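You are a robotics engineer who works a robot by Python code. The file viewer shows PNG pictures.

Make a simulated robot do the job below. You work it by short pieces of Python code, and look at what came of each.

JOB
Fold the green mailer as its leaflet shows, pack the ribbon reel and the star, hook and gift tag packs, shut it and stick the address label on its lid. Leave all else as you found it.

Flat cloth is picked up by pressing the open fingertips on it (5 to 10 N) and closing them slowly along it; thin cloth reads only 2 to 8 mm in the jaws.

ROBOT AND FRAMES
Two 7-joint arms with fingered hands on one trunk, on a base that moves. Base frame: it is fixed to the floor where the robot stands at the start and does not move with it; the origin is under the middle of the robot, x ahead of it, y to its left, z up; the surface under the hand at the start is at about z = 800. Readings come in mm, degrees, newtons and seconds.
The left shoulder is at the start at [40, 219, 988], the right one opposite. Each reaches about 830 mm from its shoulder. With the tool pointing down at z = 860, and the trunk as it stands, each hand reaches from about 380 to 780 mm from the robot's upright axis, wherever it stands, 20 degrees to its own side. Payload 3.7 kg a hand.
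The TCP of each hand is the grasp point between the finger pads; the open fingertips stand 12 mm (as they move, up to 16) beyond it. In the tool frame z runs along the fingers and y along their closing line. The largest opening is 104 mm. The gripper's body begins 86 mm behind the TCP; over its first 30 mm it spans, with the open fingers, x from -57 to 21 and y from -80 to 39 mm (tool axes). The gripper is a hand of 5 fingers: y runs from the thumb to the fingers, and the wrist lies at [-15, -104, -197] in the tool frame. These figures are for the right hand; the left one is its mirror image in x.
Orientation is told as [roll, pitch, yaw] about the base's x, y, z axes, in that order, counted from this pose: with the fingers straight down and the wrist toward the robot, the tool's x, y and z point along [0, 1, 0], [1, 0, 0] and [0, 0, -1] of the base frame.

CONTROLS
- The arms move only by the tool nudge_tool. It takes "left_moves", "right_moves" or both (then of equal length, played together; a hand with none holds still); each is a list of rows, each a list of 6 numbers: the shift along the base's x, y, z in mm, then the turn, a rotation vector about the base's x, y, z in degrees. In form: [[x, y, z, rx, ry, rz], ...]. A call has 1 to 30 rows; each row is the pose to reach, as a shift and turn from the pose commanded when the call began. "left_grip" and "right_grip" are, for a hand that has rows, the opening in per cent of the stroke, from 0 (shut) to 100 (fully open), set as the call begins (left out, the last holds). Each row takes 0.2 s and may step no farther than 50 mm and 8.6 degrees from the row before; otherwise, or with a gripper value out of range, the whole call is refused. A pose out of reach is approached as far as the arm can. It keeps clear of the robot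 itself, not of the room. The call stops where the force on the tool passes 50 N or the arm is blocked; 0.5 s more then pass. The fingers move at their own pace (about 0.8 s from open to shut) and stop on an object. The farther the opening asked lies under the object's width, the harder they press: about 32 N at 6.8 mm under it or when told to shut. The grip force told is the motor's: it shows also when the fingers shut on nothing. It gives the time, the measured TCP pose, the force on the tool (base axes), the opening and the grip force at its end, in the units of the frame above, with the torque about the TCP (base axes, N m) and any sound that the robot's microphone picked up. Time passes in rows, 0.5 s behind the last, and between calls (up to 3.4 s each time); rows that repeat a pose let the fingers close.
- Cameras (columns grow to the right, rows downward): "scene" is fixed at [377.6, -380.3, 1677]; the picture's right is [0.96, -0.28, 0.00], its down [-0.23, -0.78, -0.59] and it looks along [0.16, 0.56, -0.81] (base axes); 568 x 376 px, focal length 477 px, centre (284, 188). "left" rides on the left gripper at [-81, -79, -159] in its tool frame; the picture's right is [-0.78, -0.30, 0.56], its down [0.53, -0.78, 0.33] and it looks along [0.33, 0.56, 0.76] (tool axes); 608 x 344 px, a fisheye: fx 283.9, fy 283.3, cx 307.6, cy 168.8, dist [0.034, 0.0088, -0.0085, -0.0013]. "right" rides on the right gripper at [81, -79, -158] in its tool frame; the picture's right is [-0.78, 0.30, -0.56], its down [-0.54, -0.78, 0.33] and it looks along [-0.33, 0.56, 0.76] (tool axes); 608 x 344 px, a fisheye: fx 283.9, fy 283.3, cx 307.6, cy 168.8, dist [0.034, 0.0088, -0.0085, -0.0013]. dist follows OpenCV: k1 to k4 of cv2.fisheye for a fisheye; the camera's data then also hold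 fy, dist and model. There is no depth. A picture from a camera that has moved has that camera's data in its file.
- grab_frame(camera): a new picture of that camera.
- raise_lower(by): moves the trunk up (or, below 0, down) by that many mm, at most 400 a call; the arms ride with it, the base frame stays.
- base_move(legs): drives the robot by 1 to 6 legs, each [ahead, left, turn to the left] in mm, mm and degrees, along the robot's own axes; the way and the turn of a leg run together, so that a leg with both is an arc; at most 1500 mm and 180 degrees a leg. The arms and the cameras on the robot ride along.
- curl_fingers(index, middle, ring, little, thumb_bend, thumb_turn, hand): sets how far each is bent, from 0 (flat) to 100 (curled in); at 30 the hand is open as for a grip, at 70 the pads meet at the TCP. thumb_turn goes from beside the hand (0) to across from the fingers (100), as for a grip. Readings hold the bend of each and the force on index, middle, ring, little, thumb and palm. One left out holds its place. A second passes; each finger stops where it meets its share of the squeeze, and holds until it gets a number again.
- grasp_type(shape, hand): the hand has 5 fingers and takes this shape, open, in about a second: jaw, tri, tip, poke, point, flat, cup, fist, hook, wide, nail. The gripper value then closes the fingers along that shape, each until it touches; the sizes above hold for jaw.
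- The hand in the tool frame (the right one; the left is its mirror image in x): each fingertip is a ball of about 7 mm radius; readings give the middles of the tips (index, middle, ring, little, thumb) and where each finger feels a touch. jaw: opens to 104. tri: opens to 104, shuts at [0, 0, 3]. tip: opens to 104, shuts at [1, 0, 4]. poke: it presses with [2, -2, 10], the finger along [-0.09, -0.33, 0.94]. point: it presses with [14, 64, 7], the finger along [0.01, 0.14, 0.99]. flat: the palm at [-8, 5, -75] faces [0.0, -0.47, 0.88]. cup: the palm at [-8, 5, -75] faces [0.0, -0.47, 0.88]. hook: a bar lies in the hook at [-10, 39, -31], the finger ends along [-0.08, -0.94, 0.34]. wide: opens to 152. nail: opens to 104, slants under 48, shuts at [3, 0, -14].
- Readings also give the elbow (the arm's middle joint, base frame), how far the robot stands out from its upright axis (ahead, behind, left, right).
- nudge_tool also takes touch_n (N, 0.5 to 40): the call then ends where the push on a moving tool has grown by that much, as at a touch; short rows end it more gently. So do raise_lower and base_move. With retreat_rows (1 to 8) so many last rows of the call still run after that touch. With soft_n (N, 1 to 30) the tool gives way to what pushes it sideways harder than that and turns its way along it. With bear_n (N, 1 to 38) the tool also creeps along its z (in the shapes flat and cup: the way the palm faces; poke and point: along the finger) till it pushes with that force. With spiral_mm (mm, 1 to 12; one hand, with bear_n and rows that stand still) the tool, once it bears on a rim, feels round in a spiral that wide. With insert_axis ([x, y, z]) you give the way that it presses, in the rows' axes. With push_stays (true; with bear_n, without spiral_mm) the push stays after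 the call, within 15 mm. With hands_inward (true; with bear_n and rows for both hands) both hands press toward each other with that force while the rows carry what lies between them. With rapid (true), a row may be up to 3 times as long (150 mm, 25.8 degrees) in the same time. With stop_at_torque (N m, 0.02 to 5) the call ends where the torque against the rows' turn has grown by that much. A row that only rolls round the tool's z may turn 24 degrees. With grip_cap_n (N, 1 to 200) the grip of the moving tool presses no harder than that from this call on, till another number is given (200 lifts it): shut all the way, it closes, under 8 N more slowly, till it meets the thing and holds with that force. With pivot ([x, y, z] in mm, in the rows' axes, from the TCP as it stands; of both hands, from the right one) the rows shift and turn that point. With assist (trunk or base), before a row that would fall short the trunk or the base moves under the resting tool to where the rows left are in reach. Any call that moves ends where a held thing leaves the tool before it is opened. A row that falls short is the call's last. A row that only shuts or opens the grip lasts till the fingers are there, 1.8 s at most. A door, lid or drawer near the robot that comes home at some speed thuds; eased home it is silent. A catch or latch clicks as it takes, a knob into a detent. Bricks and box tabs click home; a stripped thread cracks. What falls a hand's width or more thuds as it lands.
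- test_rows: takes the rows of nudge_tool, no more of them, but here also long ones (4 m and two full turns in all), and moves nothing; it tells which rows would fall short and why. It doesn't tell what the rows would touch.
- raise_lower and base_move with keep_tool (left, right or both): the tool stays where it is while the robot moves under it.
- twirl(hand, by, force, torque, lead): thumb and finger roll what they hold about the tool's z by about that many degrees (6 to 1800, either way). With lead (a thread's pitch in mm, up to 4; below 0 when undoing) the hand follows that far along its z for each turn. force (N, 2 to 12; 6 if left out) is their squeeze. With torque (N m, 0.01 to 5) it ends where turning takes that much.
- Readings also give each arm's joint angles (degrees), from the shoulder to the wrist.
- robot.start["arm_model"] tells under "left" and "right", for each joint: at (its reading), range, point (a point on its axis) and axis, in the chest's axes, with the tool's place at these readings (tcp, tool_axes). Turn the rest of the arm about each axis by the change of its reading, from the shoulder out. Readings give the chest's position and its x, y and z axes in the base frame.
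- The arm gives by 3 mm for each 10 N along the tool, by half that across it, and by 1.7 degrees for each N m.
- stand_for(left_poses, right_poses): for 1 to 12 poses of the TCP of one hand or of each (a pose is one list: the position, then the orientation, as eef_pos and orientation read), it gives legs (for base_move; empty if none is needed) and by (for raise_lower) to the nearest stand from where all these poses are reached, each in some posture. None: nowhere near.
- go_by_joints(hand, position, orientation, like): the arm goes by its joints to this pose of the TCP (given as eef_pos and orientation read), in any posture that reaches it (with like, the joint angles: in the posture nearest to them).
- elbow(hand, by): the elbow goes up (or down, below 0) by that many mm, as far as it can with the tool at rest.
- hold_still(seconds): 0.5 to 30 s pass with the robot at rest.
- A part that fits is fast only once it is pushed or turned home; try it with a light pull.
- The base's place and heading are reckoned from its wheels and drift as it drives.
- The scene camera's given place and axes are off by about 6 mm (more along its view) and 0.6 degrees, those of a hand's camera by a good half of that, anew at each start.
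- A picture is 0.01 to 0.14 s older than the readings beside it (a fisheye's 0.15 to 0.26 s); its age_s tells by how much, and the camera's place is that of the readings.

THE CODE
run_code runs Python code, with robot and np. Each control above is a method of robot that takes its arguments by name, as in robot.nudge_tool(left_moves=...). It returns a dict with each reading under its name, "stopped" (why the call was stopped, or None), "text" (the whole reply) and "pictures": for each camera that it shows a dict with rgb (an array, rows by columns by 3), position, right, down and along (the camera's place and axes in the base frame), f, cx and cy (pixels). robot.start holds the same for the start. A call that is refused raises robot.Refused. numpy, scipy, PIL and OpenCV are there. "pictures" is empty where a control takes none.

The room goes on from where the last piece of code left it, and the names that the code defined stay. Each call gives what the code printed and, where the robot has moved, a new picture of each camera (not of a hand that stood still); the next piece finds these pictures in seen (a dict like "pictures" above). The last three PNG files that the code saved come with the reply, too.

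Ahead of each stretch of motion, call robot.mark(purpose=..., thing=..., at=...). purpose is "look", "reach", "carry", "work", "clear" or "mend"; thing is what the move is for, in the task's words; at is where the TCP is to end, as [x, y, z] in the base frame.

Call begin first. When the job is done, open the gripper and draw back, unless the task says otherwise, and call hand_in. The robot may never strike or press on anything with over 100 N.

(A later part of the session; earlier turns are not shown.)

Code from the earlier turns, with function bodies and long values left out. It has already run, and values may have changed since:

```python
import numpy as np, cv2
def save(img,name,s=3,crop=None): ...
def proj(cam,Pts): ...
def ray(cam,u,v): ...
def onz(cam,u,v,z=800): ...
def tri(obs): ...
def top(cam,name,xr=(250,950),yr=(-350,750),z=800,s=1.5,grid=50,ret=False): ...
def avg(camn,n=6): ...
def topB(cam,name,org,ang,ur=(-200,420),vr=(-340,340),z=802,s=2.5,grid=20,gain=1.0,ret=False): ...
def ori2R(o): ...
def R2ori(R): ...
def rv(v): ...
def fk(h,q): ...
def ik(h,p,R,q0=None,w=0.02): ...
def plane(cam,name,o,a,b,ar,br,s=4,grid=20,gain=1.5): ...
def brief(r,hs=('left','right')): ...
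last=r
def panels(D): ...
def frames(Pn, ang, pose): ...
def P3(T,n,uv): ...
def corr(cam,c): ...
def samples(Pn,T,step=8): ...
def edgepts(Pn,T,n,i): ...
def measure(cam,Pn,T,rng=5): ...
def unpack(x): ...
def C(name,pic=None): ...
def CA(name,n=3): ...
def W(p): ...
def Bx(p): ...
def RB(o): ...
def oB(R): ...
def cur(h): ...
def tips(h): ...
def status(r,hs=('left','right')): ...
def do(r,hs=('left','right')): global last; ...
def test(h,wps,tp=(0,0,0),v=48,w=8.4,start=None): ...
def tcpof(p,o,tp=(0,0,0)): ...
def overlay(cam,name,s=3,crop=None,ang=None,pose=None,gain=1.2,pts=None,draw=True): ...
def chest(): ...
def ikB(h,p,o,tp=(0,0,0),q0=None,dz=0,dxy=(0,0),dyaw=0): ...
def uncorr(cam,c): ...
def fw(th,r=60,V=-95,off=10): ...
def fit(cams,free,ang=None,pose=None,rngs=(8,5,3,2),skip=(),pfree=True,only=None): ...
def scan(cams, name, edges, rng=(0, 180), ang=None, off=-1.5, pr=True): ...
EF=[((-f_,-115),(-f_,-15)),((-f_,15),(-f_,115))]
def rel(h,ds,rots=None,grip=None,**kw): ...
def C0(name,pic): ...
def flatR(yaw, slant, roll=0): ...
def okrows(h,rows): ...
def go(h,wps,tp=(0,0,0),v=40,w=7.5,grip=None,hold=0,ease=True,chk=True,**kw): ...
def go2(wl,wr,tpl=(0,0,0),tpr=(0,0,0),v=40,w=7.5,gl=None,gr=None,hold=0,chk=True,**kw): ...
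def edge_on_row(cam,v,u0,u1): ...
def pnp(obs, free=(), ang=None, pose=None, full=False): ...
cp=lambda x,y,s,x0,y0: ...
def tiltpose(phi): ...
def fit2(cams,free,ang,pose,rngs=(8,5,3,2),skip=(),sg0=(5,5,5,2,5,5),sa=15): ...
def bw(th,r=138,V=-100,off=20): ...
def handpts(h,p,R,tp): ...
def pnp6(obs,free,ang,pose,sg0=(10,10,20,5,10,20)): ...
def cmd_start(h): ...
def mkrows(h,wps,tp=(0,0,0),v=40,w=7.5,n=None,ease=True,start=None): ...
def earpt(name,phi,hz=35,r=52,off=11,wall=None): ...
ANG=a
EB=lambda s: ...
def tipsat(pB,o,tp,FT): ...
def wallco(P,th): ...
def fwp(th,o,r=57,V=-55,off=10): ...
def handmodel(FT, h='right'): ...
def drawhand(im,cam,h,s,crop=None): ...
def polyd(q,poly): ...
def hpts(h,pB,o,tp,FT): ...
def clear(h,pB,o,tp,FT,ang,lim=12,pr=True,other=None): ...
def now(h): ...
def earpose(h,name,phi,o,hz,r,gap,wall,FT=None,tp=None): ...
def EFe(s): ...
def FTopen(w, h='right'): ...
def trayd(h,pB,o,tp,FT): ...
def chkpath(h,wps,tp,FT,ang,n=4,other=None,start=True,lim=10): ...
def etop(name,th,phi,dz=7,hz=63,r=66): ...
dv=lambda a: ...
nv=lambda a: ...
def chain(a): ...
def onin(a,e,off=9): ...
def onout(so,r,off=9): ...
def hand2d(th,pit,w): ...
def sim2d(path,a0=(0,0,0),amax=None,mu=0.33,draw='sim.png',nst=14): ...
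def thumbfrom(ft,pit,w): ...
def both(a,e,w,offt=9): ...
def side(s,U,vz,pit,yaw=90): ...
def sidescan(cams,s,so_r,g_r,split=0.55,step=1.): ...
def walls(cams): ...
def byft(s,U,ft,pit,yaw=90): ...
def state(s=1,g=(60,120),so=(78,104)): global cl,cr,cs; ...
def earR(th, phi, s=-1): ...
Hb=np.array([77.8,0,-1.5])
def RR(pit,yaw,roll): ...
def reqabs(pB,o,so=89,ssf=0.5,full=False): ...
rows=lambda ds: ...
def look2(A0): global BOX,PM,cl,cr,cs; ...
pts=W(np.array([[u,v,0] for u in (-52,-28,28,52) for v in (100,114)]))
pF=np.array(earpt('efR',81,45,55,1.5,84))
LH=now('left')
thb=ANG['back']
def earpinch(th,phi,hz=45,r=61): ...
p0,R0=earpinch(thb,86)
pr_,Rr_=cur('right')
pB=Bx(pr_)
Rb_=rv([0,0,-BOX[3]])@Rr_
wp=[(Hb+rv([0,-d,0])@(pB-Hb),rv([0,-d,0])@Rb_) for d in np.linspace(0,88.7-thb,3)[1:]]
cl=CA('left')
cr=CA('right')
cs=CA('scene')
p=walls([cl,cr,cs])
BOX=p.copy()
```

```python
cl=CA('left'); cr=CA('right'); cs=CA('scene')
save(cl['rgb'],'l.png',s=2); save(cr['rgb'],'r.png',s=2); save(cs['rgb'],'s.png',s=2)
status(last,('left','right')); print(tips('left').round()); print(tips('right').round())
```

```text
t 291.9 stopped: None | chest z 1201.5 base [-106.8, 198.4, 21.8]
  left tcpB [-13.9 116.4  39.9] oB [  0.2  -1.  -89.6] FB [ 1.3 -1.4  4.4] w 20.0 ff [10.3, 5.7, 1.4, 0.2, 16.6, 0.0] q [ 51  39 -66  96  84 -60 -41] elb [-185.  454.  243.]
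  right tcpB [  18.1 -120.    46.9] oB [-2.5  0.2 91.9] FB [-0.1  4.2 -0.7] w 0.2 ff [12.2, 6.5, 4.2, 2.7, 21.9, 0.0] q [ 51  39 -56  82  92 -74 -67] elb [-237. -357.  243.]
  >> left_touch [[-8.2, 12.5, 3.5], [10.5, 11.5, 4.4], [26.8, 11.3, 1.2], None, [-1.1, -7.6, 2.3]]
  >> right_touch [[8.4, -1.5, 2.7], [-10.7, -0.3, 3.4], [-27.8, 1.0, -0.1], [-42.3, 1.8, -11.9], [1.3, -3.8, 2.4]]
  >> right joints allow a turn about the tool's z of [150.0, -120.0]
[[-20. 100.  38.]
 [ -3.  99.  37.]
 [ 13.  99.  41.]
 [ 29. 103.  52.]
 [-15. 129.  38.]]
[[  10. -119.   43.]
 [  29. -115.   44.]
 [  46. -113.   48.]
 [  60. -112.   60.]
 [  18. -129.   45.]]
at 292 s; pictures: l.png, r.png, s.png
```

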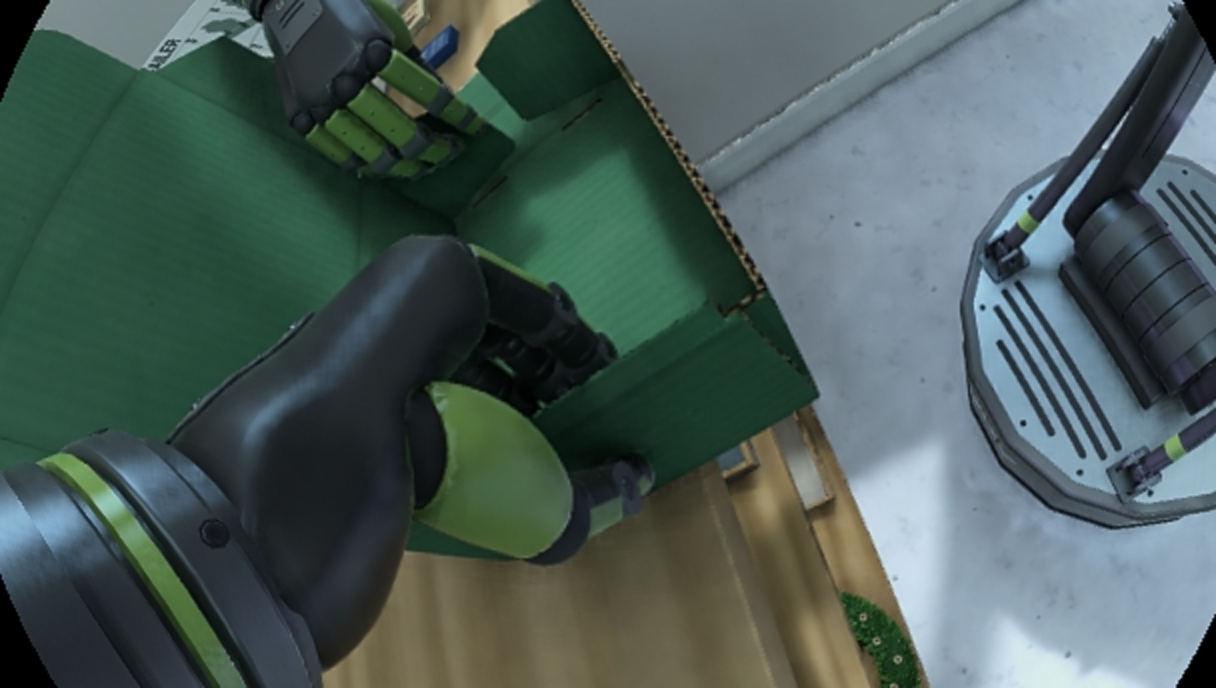

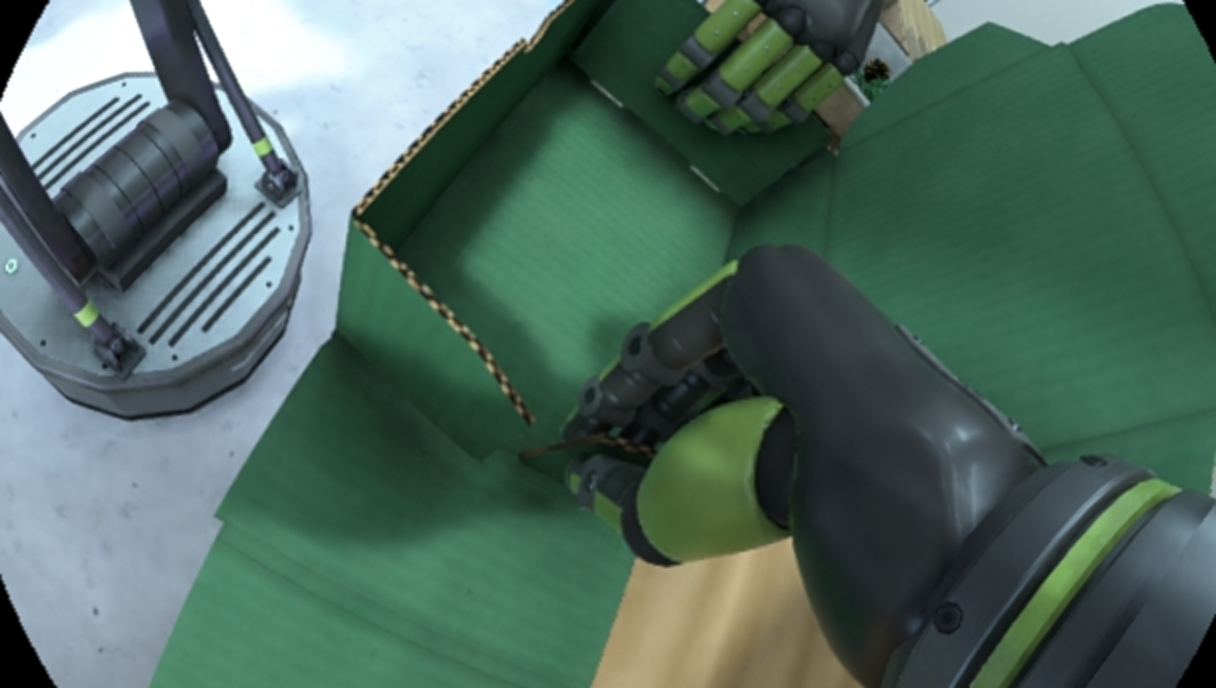

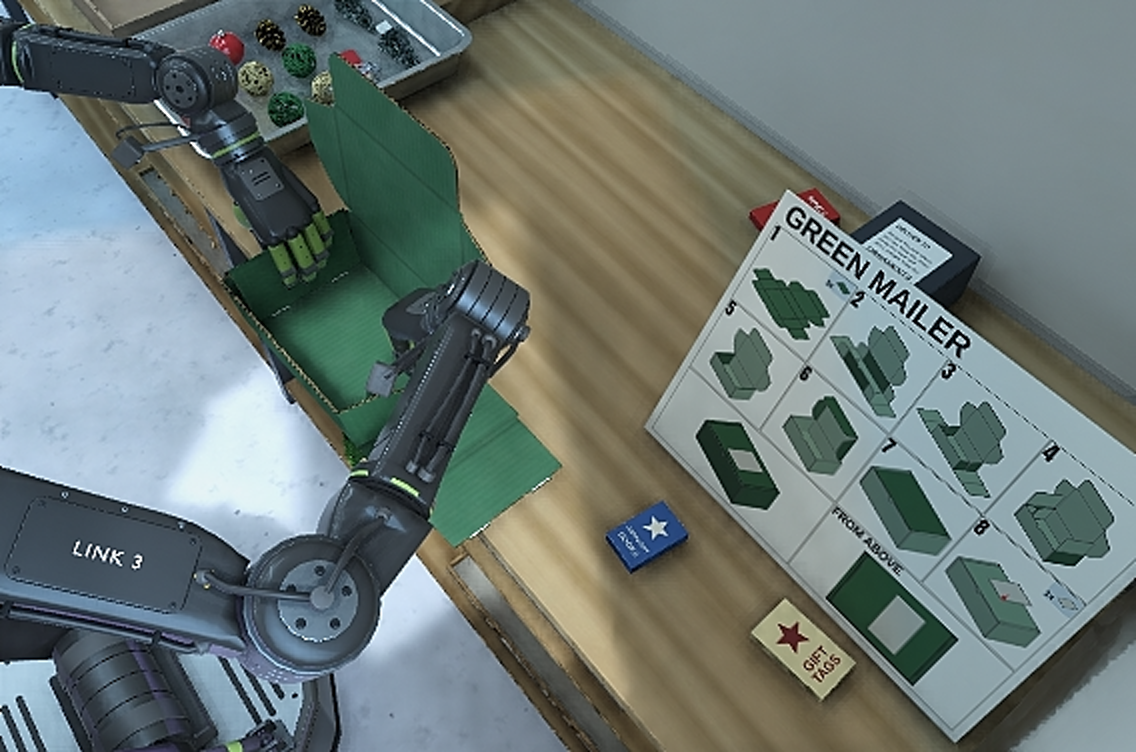

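```python
for wv in (39.5,15.2):
    print(wv,tipsat([-14,123.8,81],[0,-53,-90],(0,0,0),FTopen(wv,'left')).round(1))
print(np.array(chain([90,67,103])).round(1))
chkpath('left',[([-14,119,58],[0,-15,-90]),([-14,122,74],[0,-36,-90]),([-14,123.8,81],[0,-53,-90])],(0,0,0),FTopen(39.5,'left'),{'ebR':87},other=now('right'))
test('left',[([-14,119,58],[0,-15,-90]),([-14,122,74],[0,-36,-90]),([-14,123.8,81],[0,-53,-90])])
print(ikB('left',[-14,123.8,81],[0,-53,-90]))
overlay(cr,'r.png',s=5,gain=2.0,crop=(260,0,460,130),draw=False)
overlay(cl,'l.png',s=5,gain=2.4,crop=(280,100,480,260),draw=False)
overlay(cs,'s.png',s=7,gain=1.8,crop=(100,80,220,200),draw=False)
```

```text
39.5 [[-20.  101.6  97.7]
 [ -3.  101.3  97.6]
 [ 13.5 104.  100.9]
 [ 29.  115.5 109.9]
 [-14.  135.4  55. ]]
15.2 [[-20.  110.3  89.1]
 [ -3.  110.   88.9]
 [ 13.5 112.7  92.1]
 [ 29.  122.  101.1]
 [-14.  129.3  65.6]]
[[120.8  -1.5]
 [120.8  75.2]
 [113.   78.5]
 [100.1   5.6]]
[-14 119  58] [  0 -15 -90] {'siL': (6, 'M3', 'out', [-3, 251])}
[-14 122  74] [  0 -36 -90] {'ssL': (8, 'L3', 'out', [29, 221]), 'siL': (6, 'L3', 'out', [29, 207]), 'soL': (9, 'T3', 'out', [-14, 173])}
[-14 124  81] [  0 -53 -90] {'soL': (4, 'T3', 'out', [-14, 176]), 'siL': (8, 'I3', 'out', [-20, 202]), 'efL': (7, 'T3', 'out', [-126, 187]), 'tray': (23, 'wrist')}
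every row is in reach
left fingertips at the last pose, as now bent (base frame): [[268.0, 429.0, 895.0], [285.0, 437.0, 896.0], [298.0, 446.0, 899.0], [308.0, 463.0, 903.0], [266.0, 449.0, 873.0]]
q [ 21  30 -25  79 126 -71 -93] err 0.0 elbow [-279.  428.  145.] wrist [  1. 344. 116.]
at 292 s; pictures: scene, r.png, l.png, s.png
```

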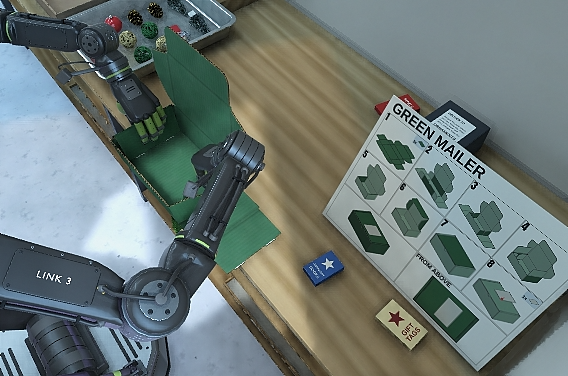

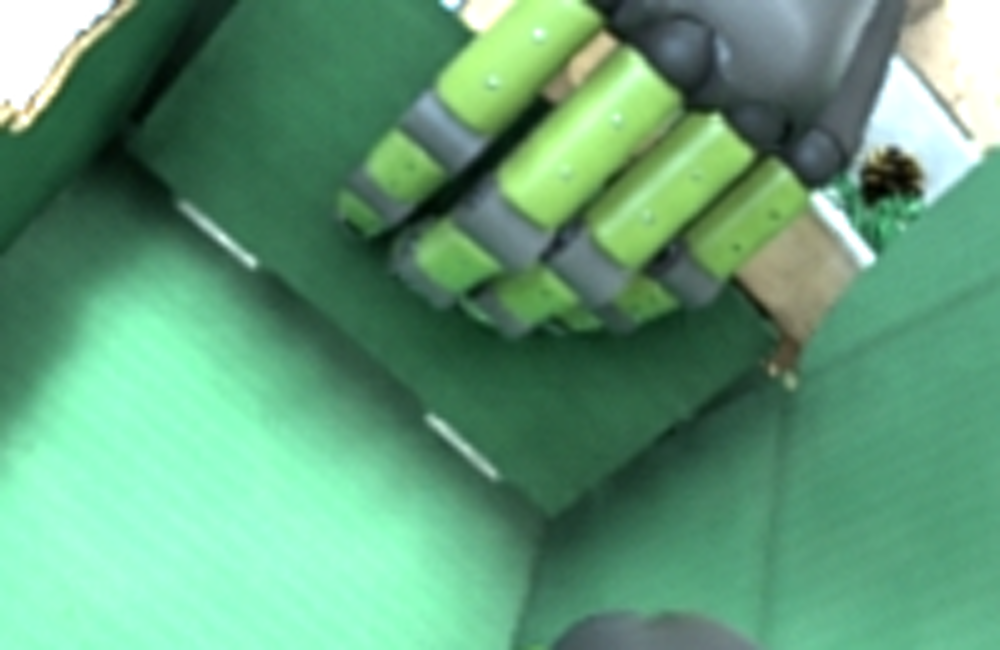

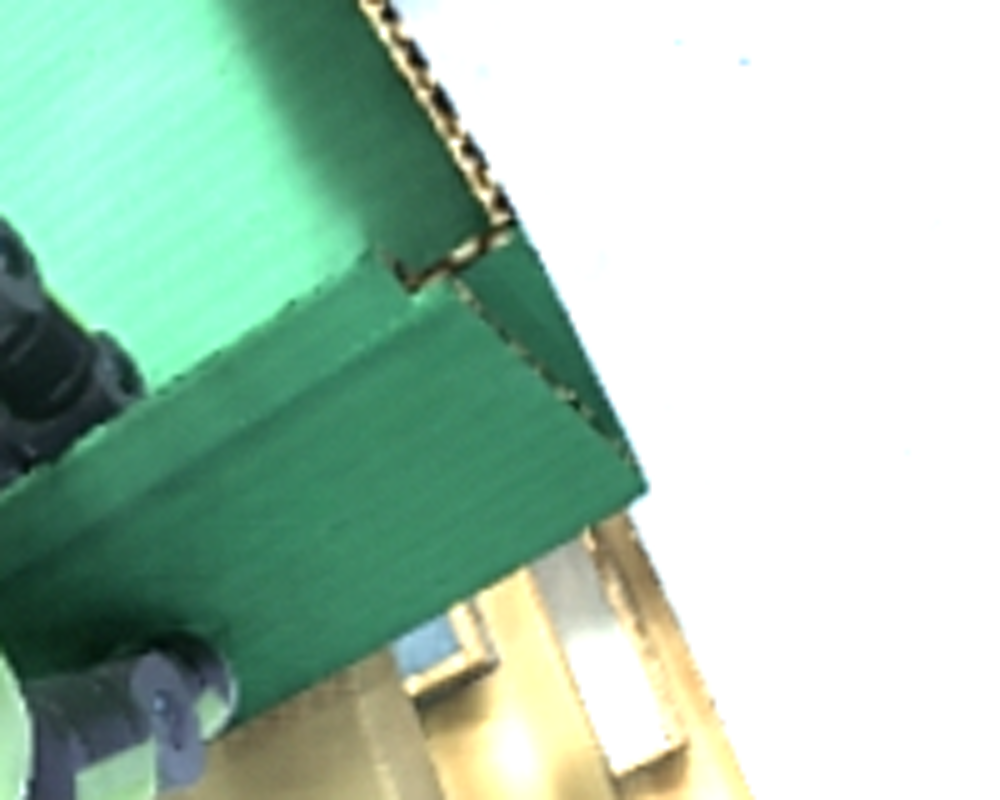

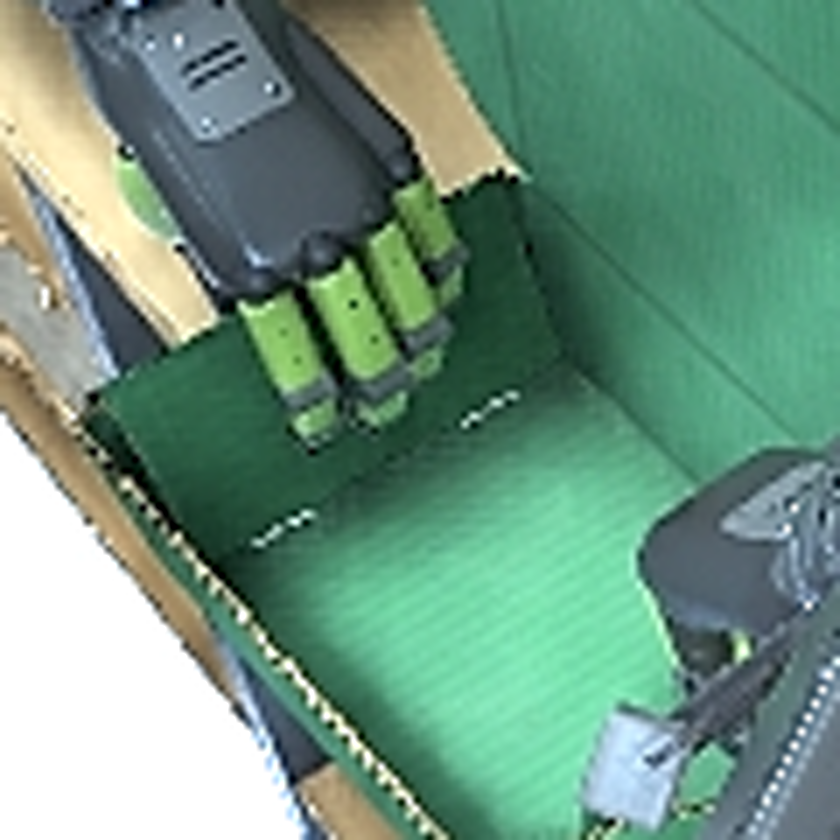

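```python
robot.mark(purpose='mend',thing='left side wall of the green mailer: press its top strip flat',at=tcpof([-14,123.8,81],[0,-53,-90]))
go('left',[([-14,118,43],[0,-2,-90]),([-14,119,58],[0,-15,-90]),([-14,122,74],[0,-36,-90]),([-14,123.8,82],[0,-53,-90])],grip=26,v=25,w=7.5)
print(tips('left').round(1))
cl=CA('left'); cr=CA('right'); cs=CA('scene')
overlay(cr,'r.png',s=2,gain=1.8,draw=False)
overlay(cl,'l.png',s=2,gain=1.8,draw=False)
overlay(cs,'s.png',s=5,gain=1.8,crop=(60,40,260,240),draw=False)
```

```text
t 294.2 stopped: None | chest z 1201.5 base [-106.8, 198.4, 21.8]
  left tcpB [-13.8 125.9  81.7] oB [  0.2 -53.1 -90.1] FB [-0.4  1.7 -0.5] w 33.0 ff [0.2, 0.1, 0.1, 0.1, 1.1, 0.0] q [ 24  36 -36  80 136 -65 -98] elb [-271.  456.  168.]
  >> left_touch [None, None, None, None, [-0.1, -14.0, 7.4]]
  >> right_touch [[7.4, 0.0, 3.7], [-9.1, -2.3, 2.9], [-25.7, -3.9, -0.9], None, [1.3, -4.0, 1.9]]
  >> left joints allow a turn about the tool's z of [110.0, -100.0]
[[-19.6 108.3  98. ]
 [ -3.3 108.1  99.8]
 [ 13.2 112.5  99.4]
 [ 28.9 120.8 109.1]
 [-15.1 135.5  65.7]]
at 294 s; pictures: scene, left, r.png, l.png, s.png
```

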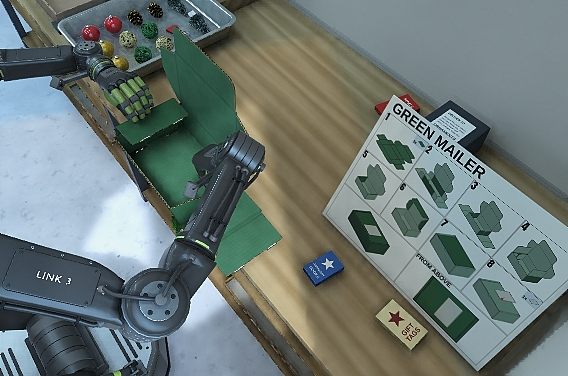

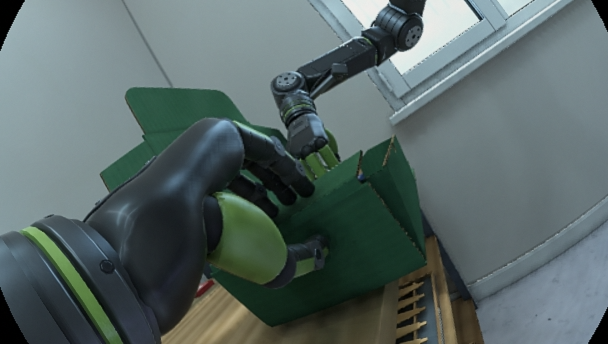

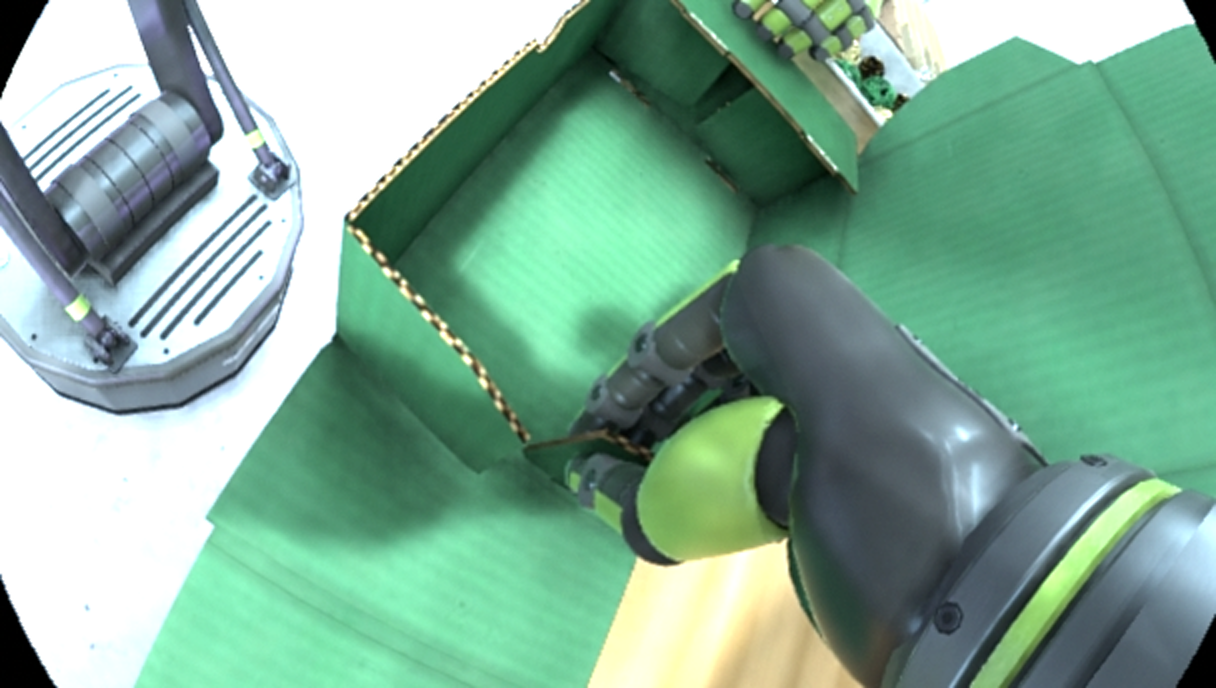

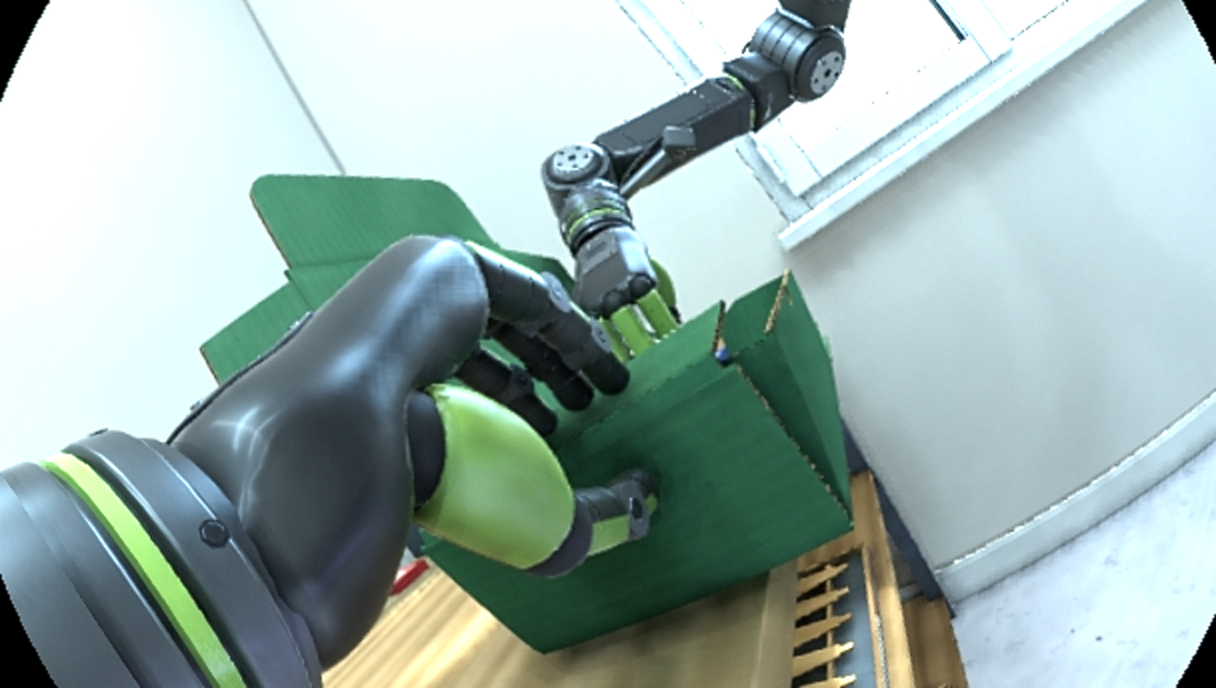

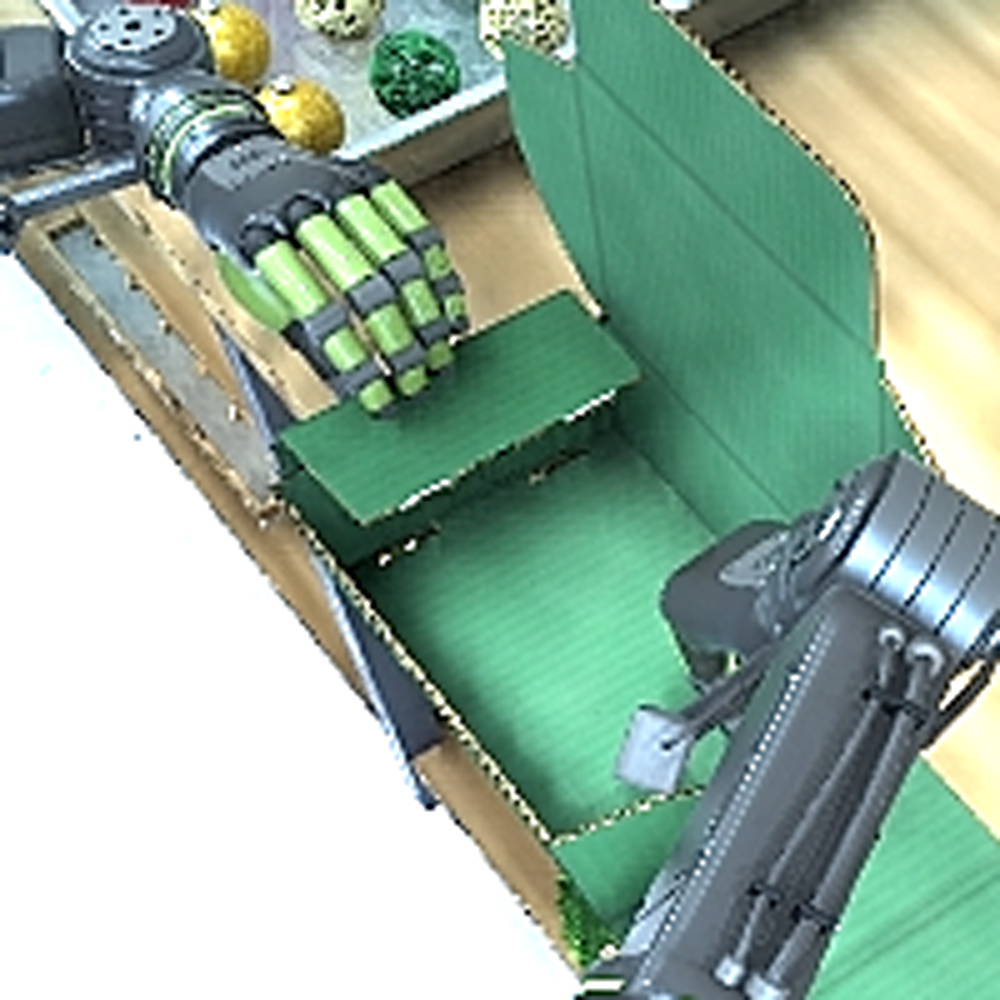

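```python
ANG.update(sidescan([cl,cr,cs],1,(78,100),(80,130))); p=walls([cl,cr,cs]); print(scan([cl,cr,cs],'front',EF,(70,100)))
print(p,BOX); print(ANG)
```

```text
[(np.float64(0.04), 87.0, 80.0), (np.float64(0.038), 86.0, 81.5), (np.float64(0.034), 82.0, 86.0), (np.float64(0.033), 85.0, 83.0)]
n [0, 25, 77] med 0.34 [344.7 330.9 803.   22.6] {'front': 84.0, 'back': 86.7, 'wR': 5.9, 'lid': -0.2, 'ebR': 100.0, 'ebL': 90.0, 'efR': 79.0, 'wL': -0.1, 'efL': 90.0, 'soL': 87.0, 'ssL': 44.0, 'siL': 36.0}
front [(87.5, 0.067), (85.5, 0.023), (73.5, 0.028)]
front [(87.5, 0.067), (85.5, 0.023), (73.5, 0.028)]
[(87.5, 0.067), (85.5, 0.023), (73.5, 0.028)]
[344.7 330.9 803.   22.6] [335.3 335.4 803.   25.3]
{'front': 87.5, 'back': np.float64(86.73140053642173), 'wR': np.float64(5.93850542752475), 'lid': np.float64(-0.20371935950429956), 'ebR': 100, 'ebL': 90, 'efR': 79, 'wL': np.float64(-0.11023784248675754), 'efL': 90, 'soL': np.float64(87.0), 'ssL': np.float64(44.0), 'siL': np.float64(36.0)}
at 294 s; pictures: none, as the robot has not moved
```

```python
BOX=p.copy()
ANG.update(sidescan([cl,cr,cs],1,(80,100),(70,130))); p=walls([cl,cr,cs]); print(scan([cl,cr,cs],'front',EF,(70,100)))
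BOX=p.copy(); PM=np.r_[BOX[:2],801.5,BOX[3]]
print(p,BOX); print(ANG); status(last); print(tips('left').round(1)); print(tips('right').round(1))
overlay(cr,'r.png',s=2,gain=1.8,pose=PM)
overlay(cl,'l.png',s=4,gain=1.8,crop=(200,100,460,340),pose=PM)
overlay(cs,'s.png',s=5,gain=1.8,crop=(60,40,260,240),pose=PM)
```

```text
[(np.float64(0.067), 81.0, 85.0), (np.float64(0.066), 82.0, 83.5), (np.float64(0.064), 80.0, 86.5), (np.float64(0.06), 83.0, 82.0)]
n [0, 25, 77] med 0.31 [344.8 330.9 803.   22.6] {'front': 87.5, 'back': 86.7, 'wR': 5.9, 'lid': -0.2, 'ebR': 100.0, 'ebL': 90.0, 'efR': 79.0, 'wL': -0.1, 'efL': 90.0, 'soL': 81.0, 'ssL': 46.8, 'siL': 38.2}
front [(87.0, 0.084), (82.5, 0.061), (68.5, 0.033)]
front [(87.0, 0.084), (82.5, 0.061), (70.0, 0.031)]
[(87.0, 0.084), (82.5, 0.061), (70.0, 0.031)]
[344.8 330.9 803.   22.6] [344.8 330.9 803.   22.6]
{'front': 87.0, 'back': np.float64(86.73480949796485), 'wR': np.float64(5.93850542752475), 'lid': np.float64(-0.20371935950429956), 'ebR': 100, 'ebL': 90, 'efR': 79, 'wL': np.float64(-0.11023784248675754), 'efL': 90, 'soL': np.float64(81.0), 'ssL': np.float64(46.75000000000001), 'siL': np.float64(38.24999999999999)}
t 294.2 stopped: None | chest z 1201.5 base [-106.8, 198.4, 21.8]
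  left tcpB [-26.7 132.9  81.7] oB [  0.2 -53.1 -87.4] FB [-0.5  1.7 -0.5] w 33.0 ff [0.2, 0.1, 0.1, 0.1, 1.1, 0.0] q [ 24  36 -36  80 136 -65 -98] elb [-299.  450.  168.]
  right tcpB [  18.4 -112.9   46.1] oB [-2.7  0.2 94.1] FB [ 1.4 -0.2 -0.2] w 0.7 ff [14.2, 4.9, 0.3, 0.0, 20.2, 0.0] q [ 51  39 -56  82  92 -73 -67] elb [-226. -354.  243.]
  >> left_touch [None, None, None, None, [-0.1, -14.0, 7.4]]
  >> right_touch [[7.4, 0.0, 3.7], [-9.1, -2.3, 2.9], [-25.7, -3.9, -0.9], None, [1.3, -4.0, 1.9]]
  >> left joints allow a turn about the tool's z of [110.0, -100.0]
[[-31.6 115.2  98. ]
 [-15.4 115.7  99.8]
 [  0.9 120.8  99.4]
 [ 16.2 129.9 109.1]
 [-28.4 142.5  65.7]]
[[  12.5 -109.2   42.7]
 [  27.8 -109.7   43.4]
 [  46.1 -108.4   48.1]
 [  58.4 -105.5   61.3]
 [  18.5 -121.5   44.6]]
at 294 s; pictures: r.png, l.png, s.png
```

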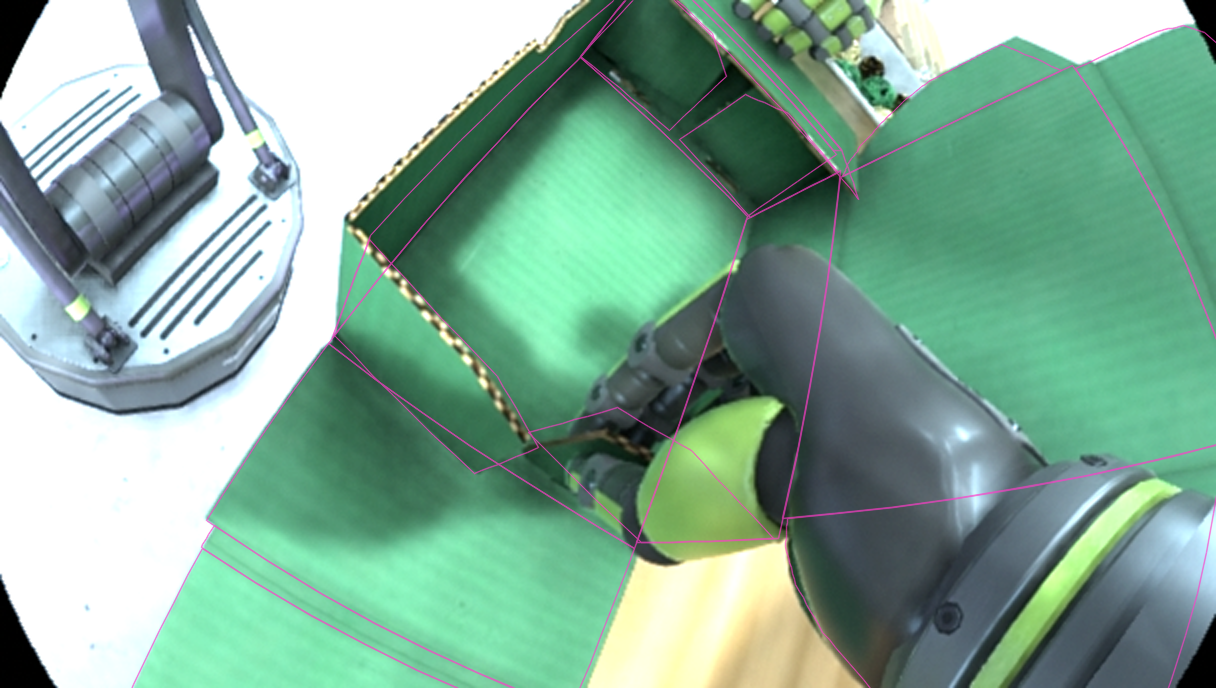

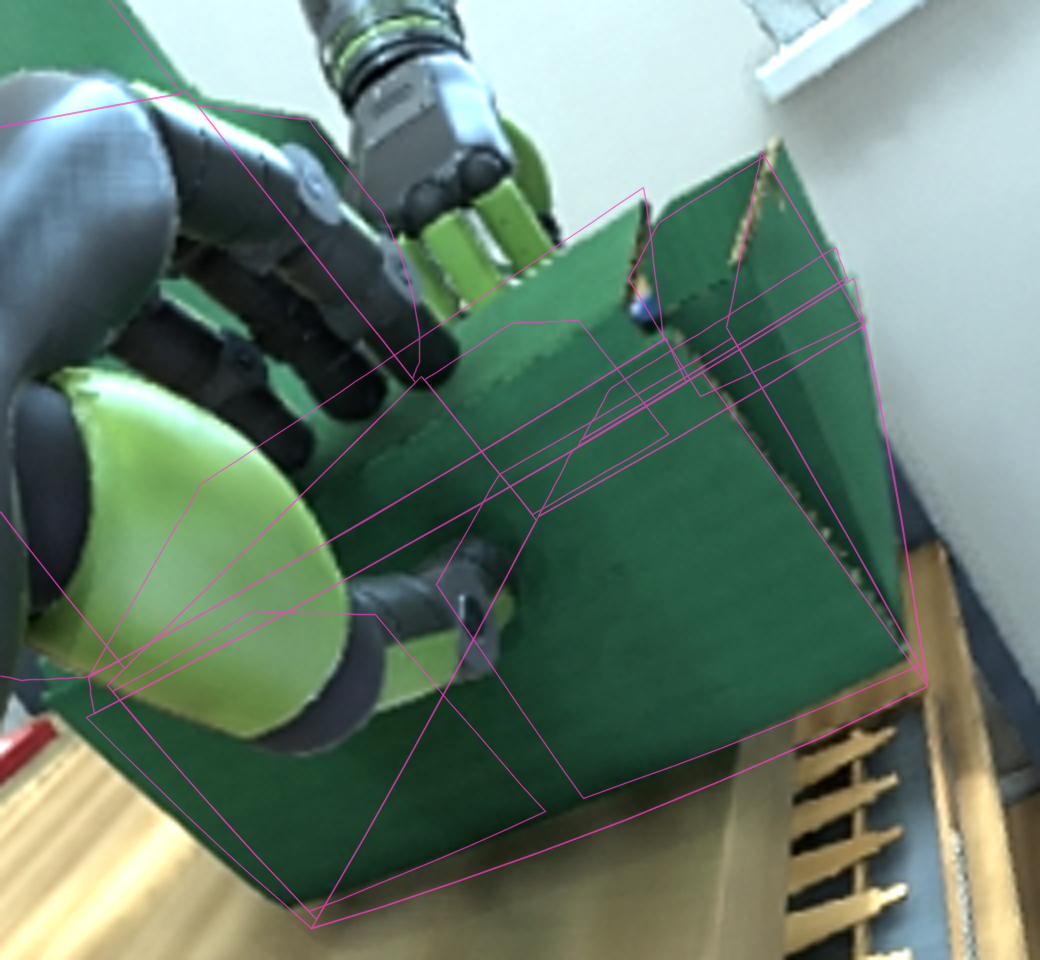

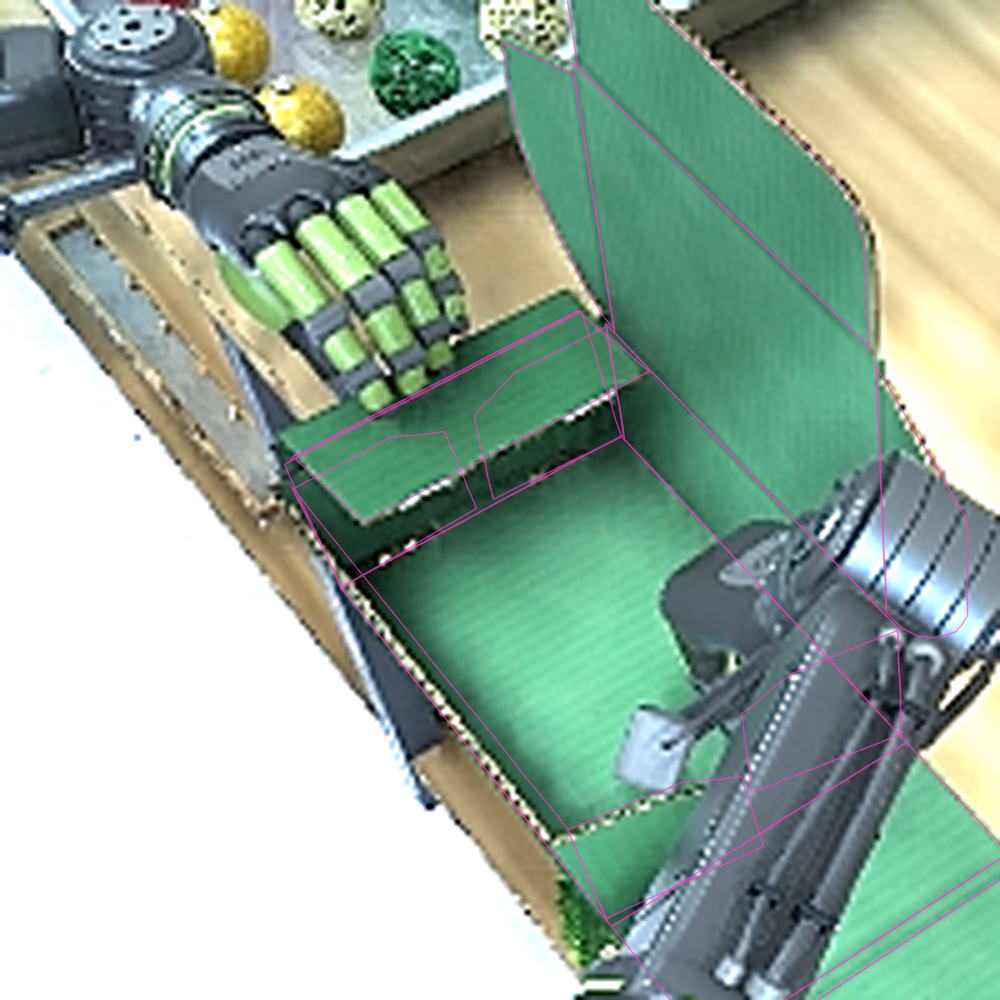

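```python
r=robot.grab_frame(camera='left'); print(r['text']); print(list(r.keys()))
print(last['left_fingertips'],last['left_bend'],last['left_gripper_width'],last['left_gripper_force'])
print(FTopen(33,'left').round(1))
```

```text
taken
['stopped', 'text', 'taken', 'pictures']
[[-5.8, 23.6, 4.2], [10.5, 25.1, 3.4], [27.0, 22.2, 0.1], [42.7, 24.9, -12.4], [-1.3, -18.6, 1.9]] [57.0, 56.0, 59.0, 58.0, 59.0, 100.0] 33.0 2.9
[[ -6.   23.5   7.4]
 [ 11.   23.5   7.7]
 [ 27.5  24.5   3.6]
 [ 43.   25.2 -10.6]
 [ -0.  -24.5   6.1]]
at 294 s; pictures: none, as the robot has not moved
```

```python
print(tipsat([-14,136,78],[0,-53,-90],(0,0,0),FTopen(10.6,'left')).round(1))
go('left',[([-20,135,77],[0,-53,-89])],grip=7,v=3,w=2,hold=2,grip_cap_n=200)
print(tips('left').round(1))
def look3(so=(78,100),g=(70,170)):
    global cl,cr,cs,BOX,PM
    cl=CA('left'); cr=CA('right'); cs=CA('scene')
    p=walls([cl,cr,cs]); BOX=p.copy(); PM=np.r_[BOX[:2],801.5,BOX[3]]
    ANG.update(sidescan([cl,cr,cs],1,so,g)); ANG['front']=scan([cr,cl],'front',EF,(76,100))[0][0]
    print(tips('left').round(1))
    overlay(cr,'r.png',s=2,gain=1.8,pose=PM)
    overlay(cl,'l.png',s=4,gain=1.8,crop=(200,100,460,340),pose=PM)
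    overlay(cs,'s.png',s=5,gain=1.8,crop=(60,40,260,240),pose=PM)
look3()
```

```text
[[-20.  124.3  84.6]
 [ -3.  124.   84.4]
 [ 13.5 126.7  87.6]
 [ 29.  135.6  96.6]
 [-14.  140.4  64.7]]
t 295.6 stopped: None | chest z 1201.5 base [-106.8, 198.4, 21.8]
  left tcpB [-18.7 135.1  76.7] oB [ -0.6 -52.9 -88.6] FB [-0.9  1.2 -0.3] w 28.4 ff [0.6, 0.0, 0.0, 0.0, 1.3, 0.1] q [ 27  35 -37  75 136 -69 -98] elb [-285.  444.  168.]
  >> left_mean force [-0.74, 0.79, -0.39]
  >> left_touch [[-6.6, 16.1, 6.9], None, None, None, [-0.6, -10.9, 5.8]]
  >> right_mean force [0.36, -0.43, 0.01]
  >> right_touch [[7.0, 0.5, 4.4], [-8.5, -2.4, 3.3], [-25.7, -4.3, -0.9], None, [0.9, -3.7, 1.4]]
  >> left joints allow a turn about the tool's z of [100.0, -70.0]
[[-24.1 120.1  91.6]
 [ -8.1 119.6  92.1]
 [  8.7 123.9  91.3]
 [ 24.3 133.4 100.3]
 [-20.1 143.3  62.9]]
n [3, 38, 75] med 0.34 [346.7 332.2 803.   21.3] {'front': 87.0, 'back': 87.3, 'wR': 5.9, 'lid': -0.2, 'ebR': 100.0, 'ebL': 90.0, 'efR': 79.0, 'wL': -0.1, 'efL': 90.0, 'soL': 81.0, 'ssL': 46.8, 'siL': 38.2}
front [(86.0, 0.111), (83.5, 0.041), (68.5, 0.033)]
[(np.float64(0.069), 81.0, 92.5), (np.float64(0.068), 82.0, 91.0), (np.float64(0.063), 83.0, 89.5), (np.float64(0.062), 80.0, 94.0)]
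front [(82.5, 0.066), (83.5, 0.185)]
[[-29.1 118.9  91.6]
 [-13.1 118.8  92.1]
 [  3.6 123.5  91.3]
 [ 19.  133.4 100.3]
 [-25.6 142.2  62.9]]
at 296 s; pictures: scene, left, r.png, l.png, s.png
```

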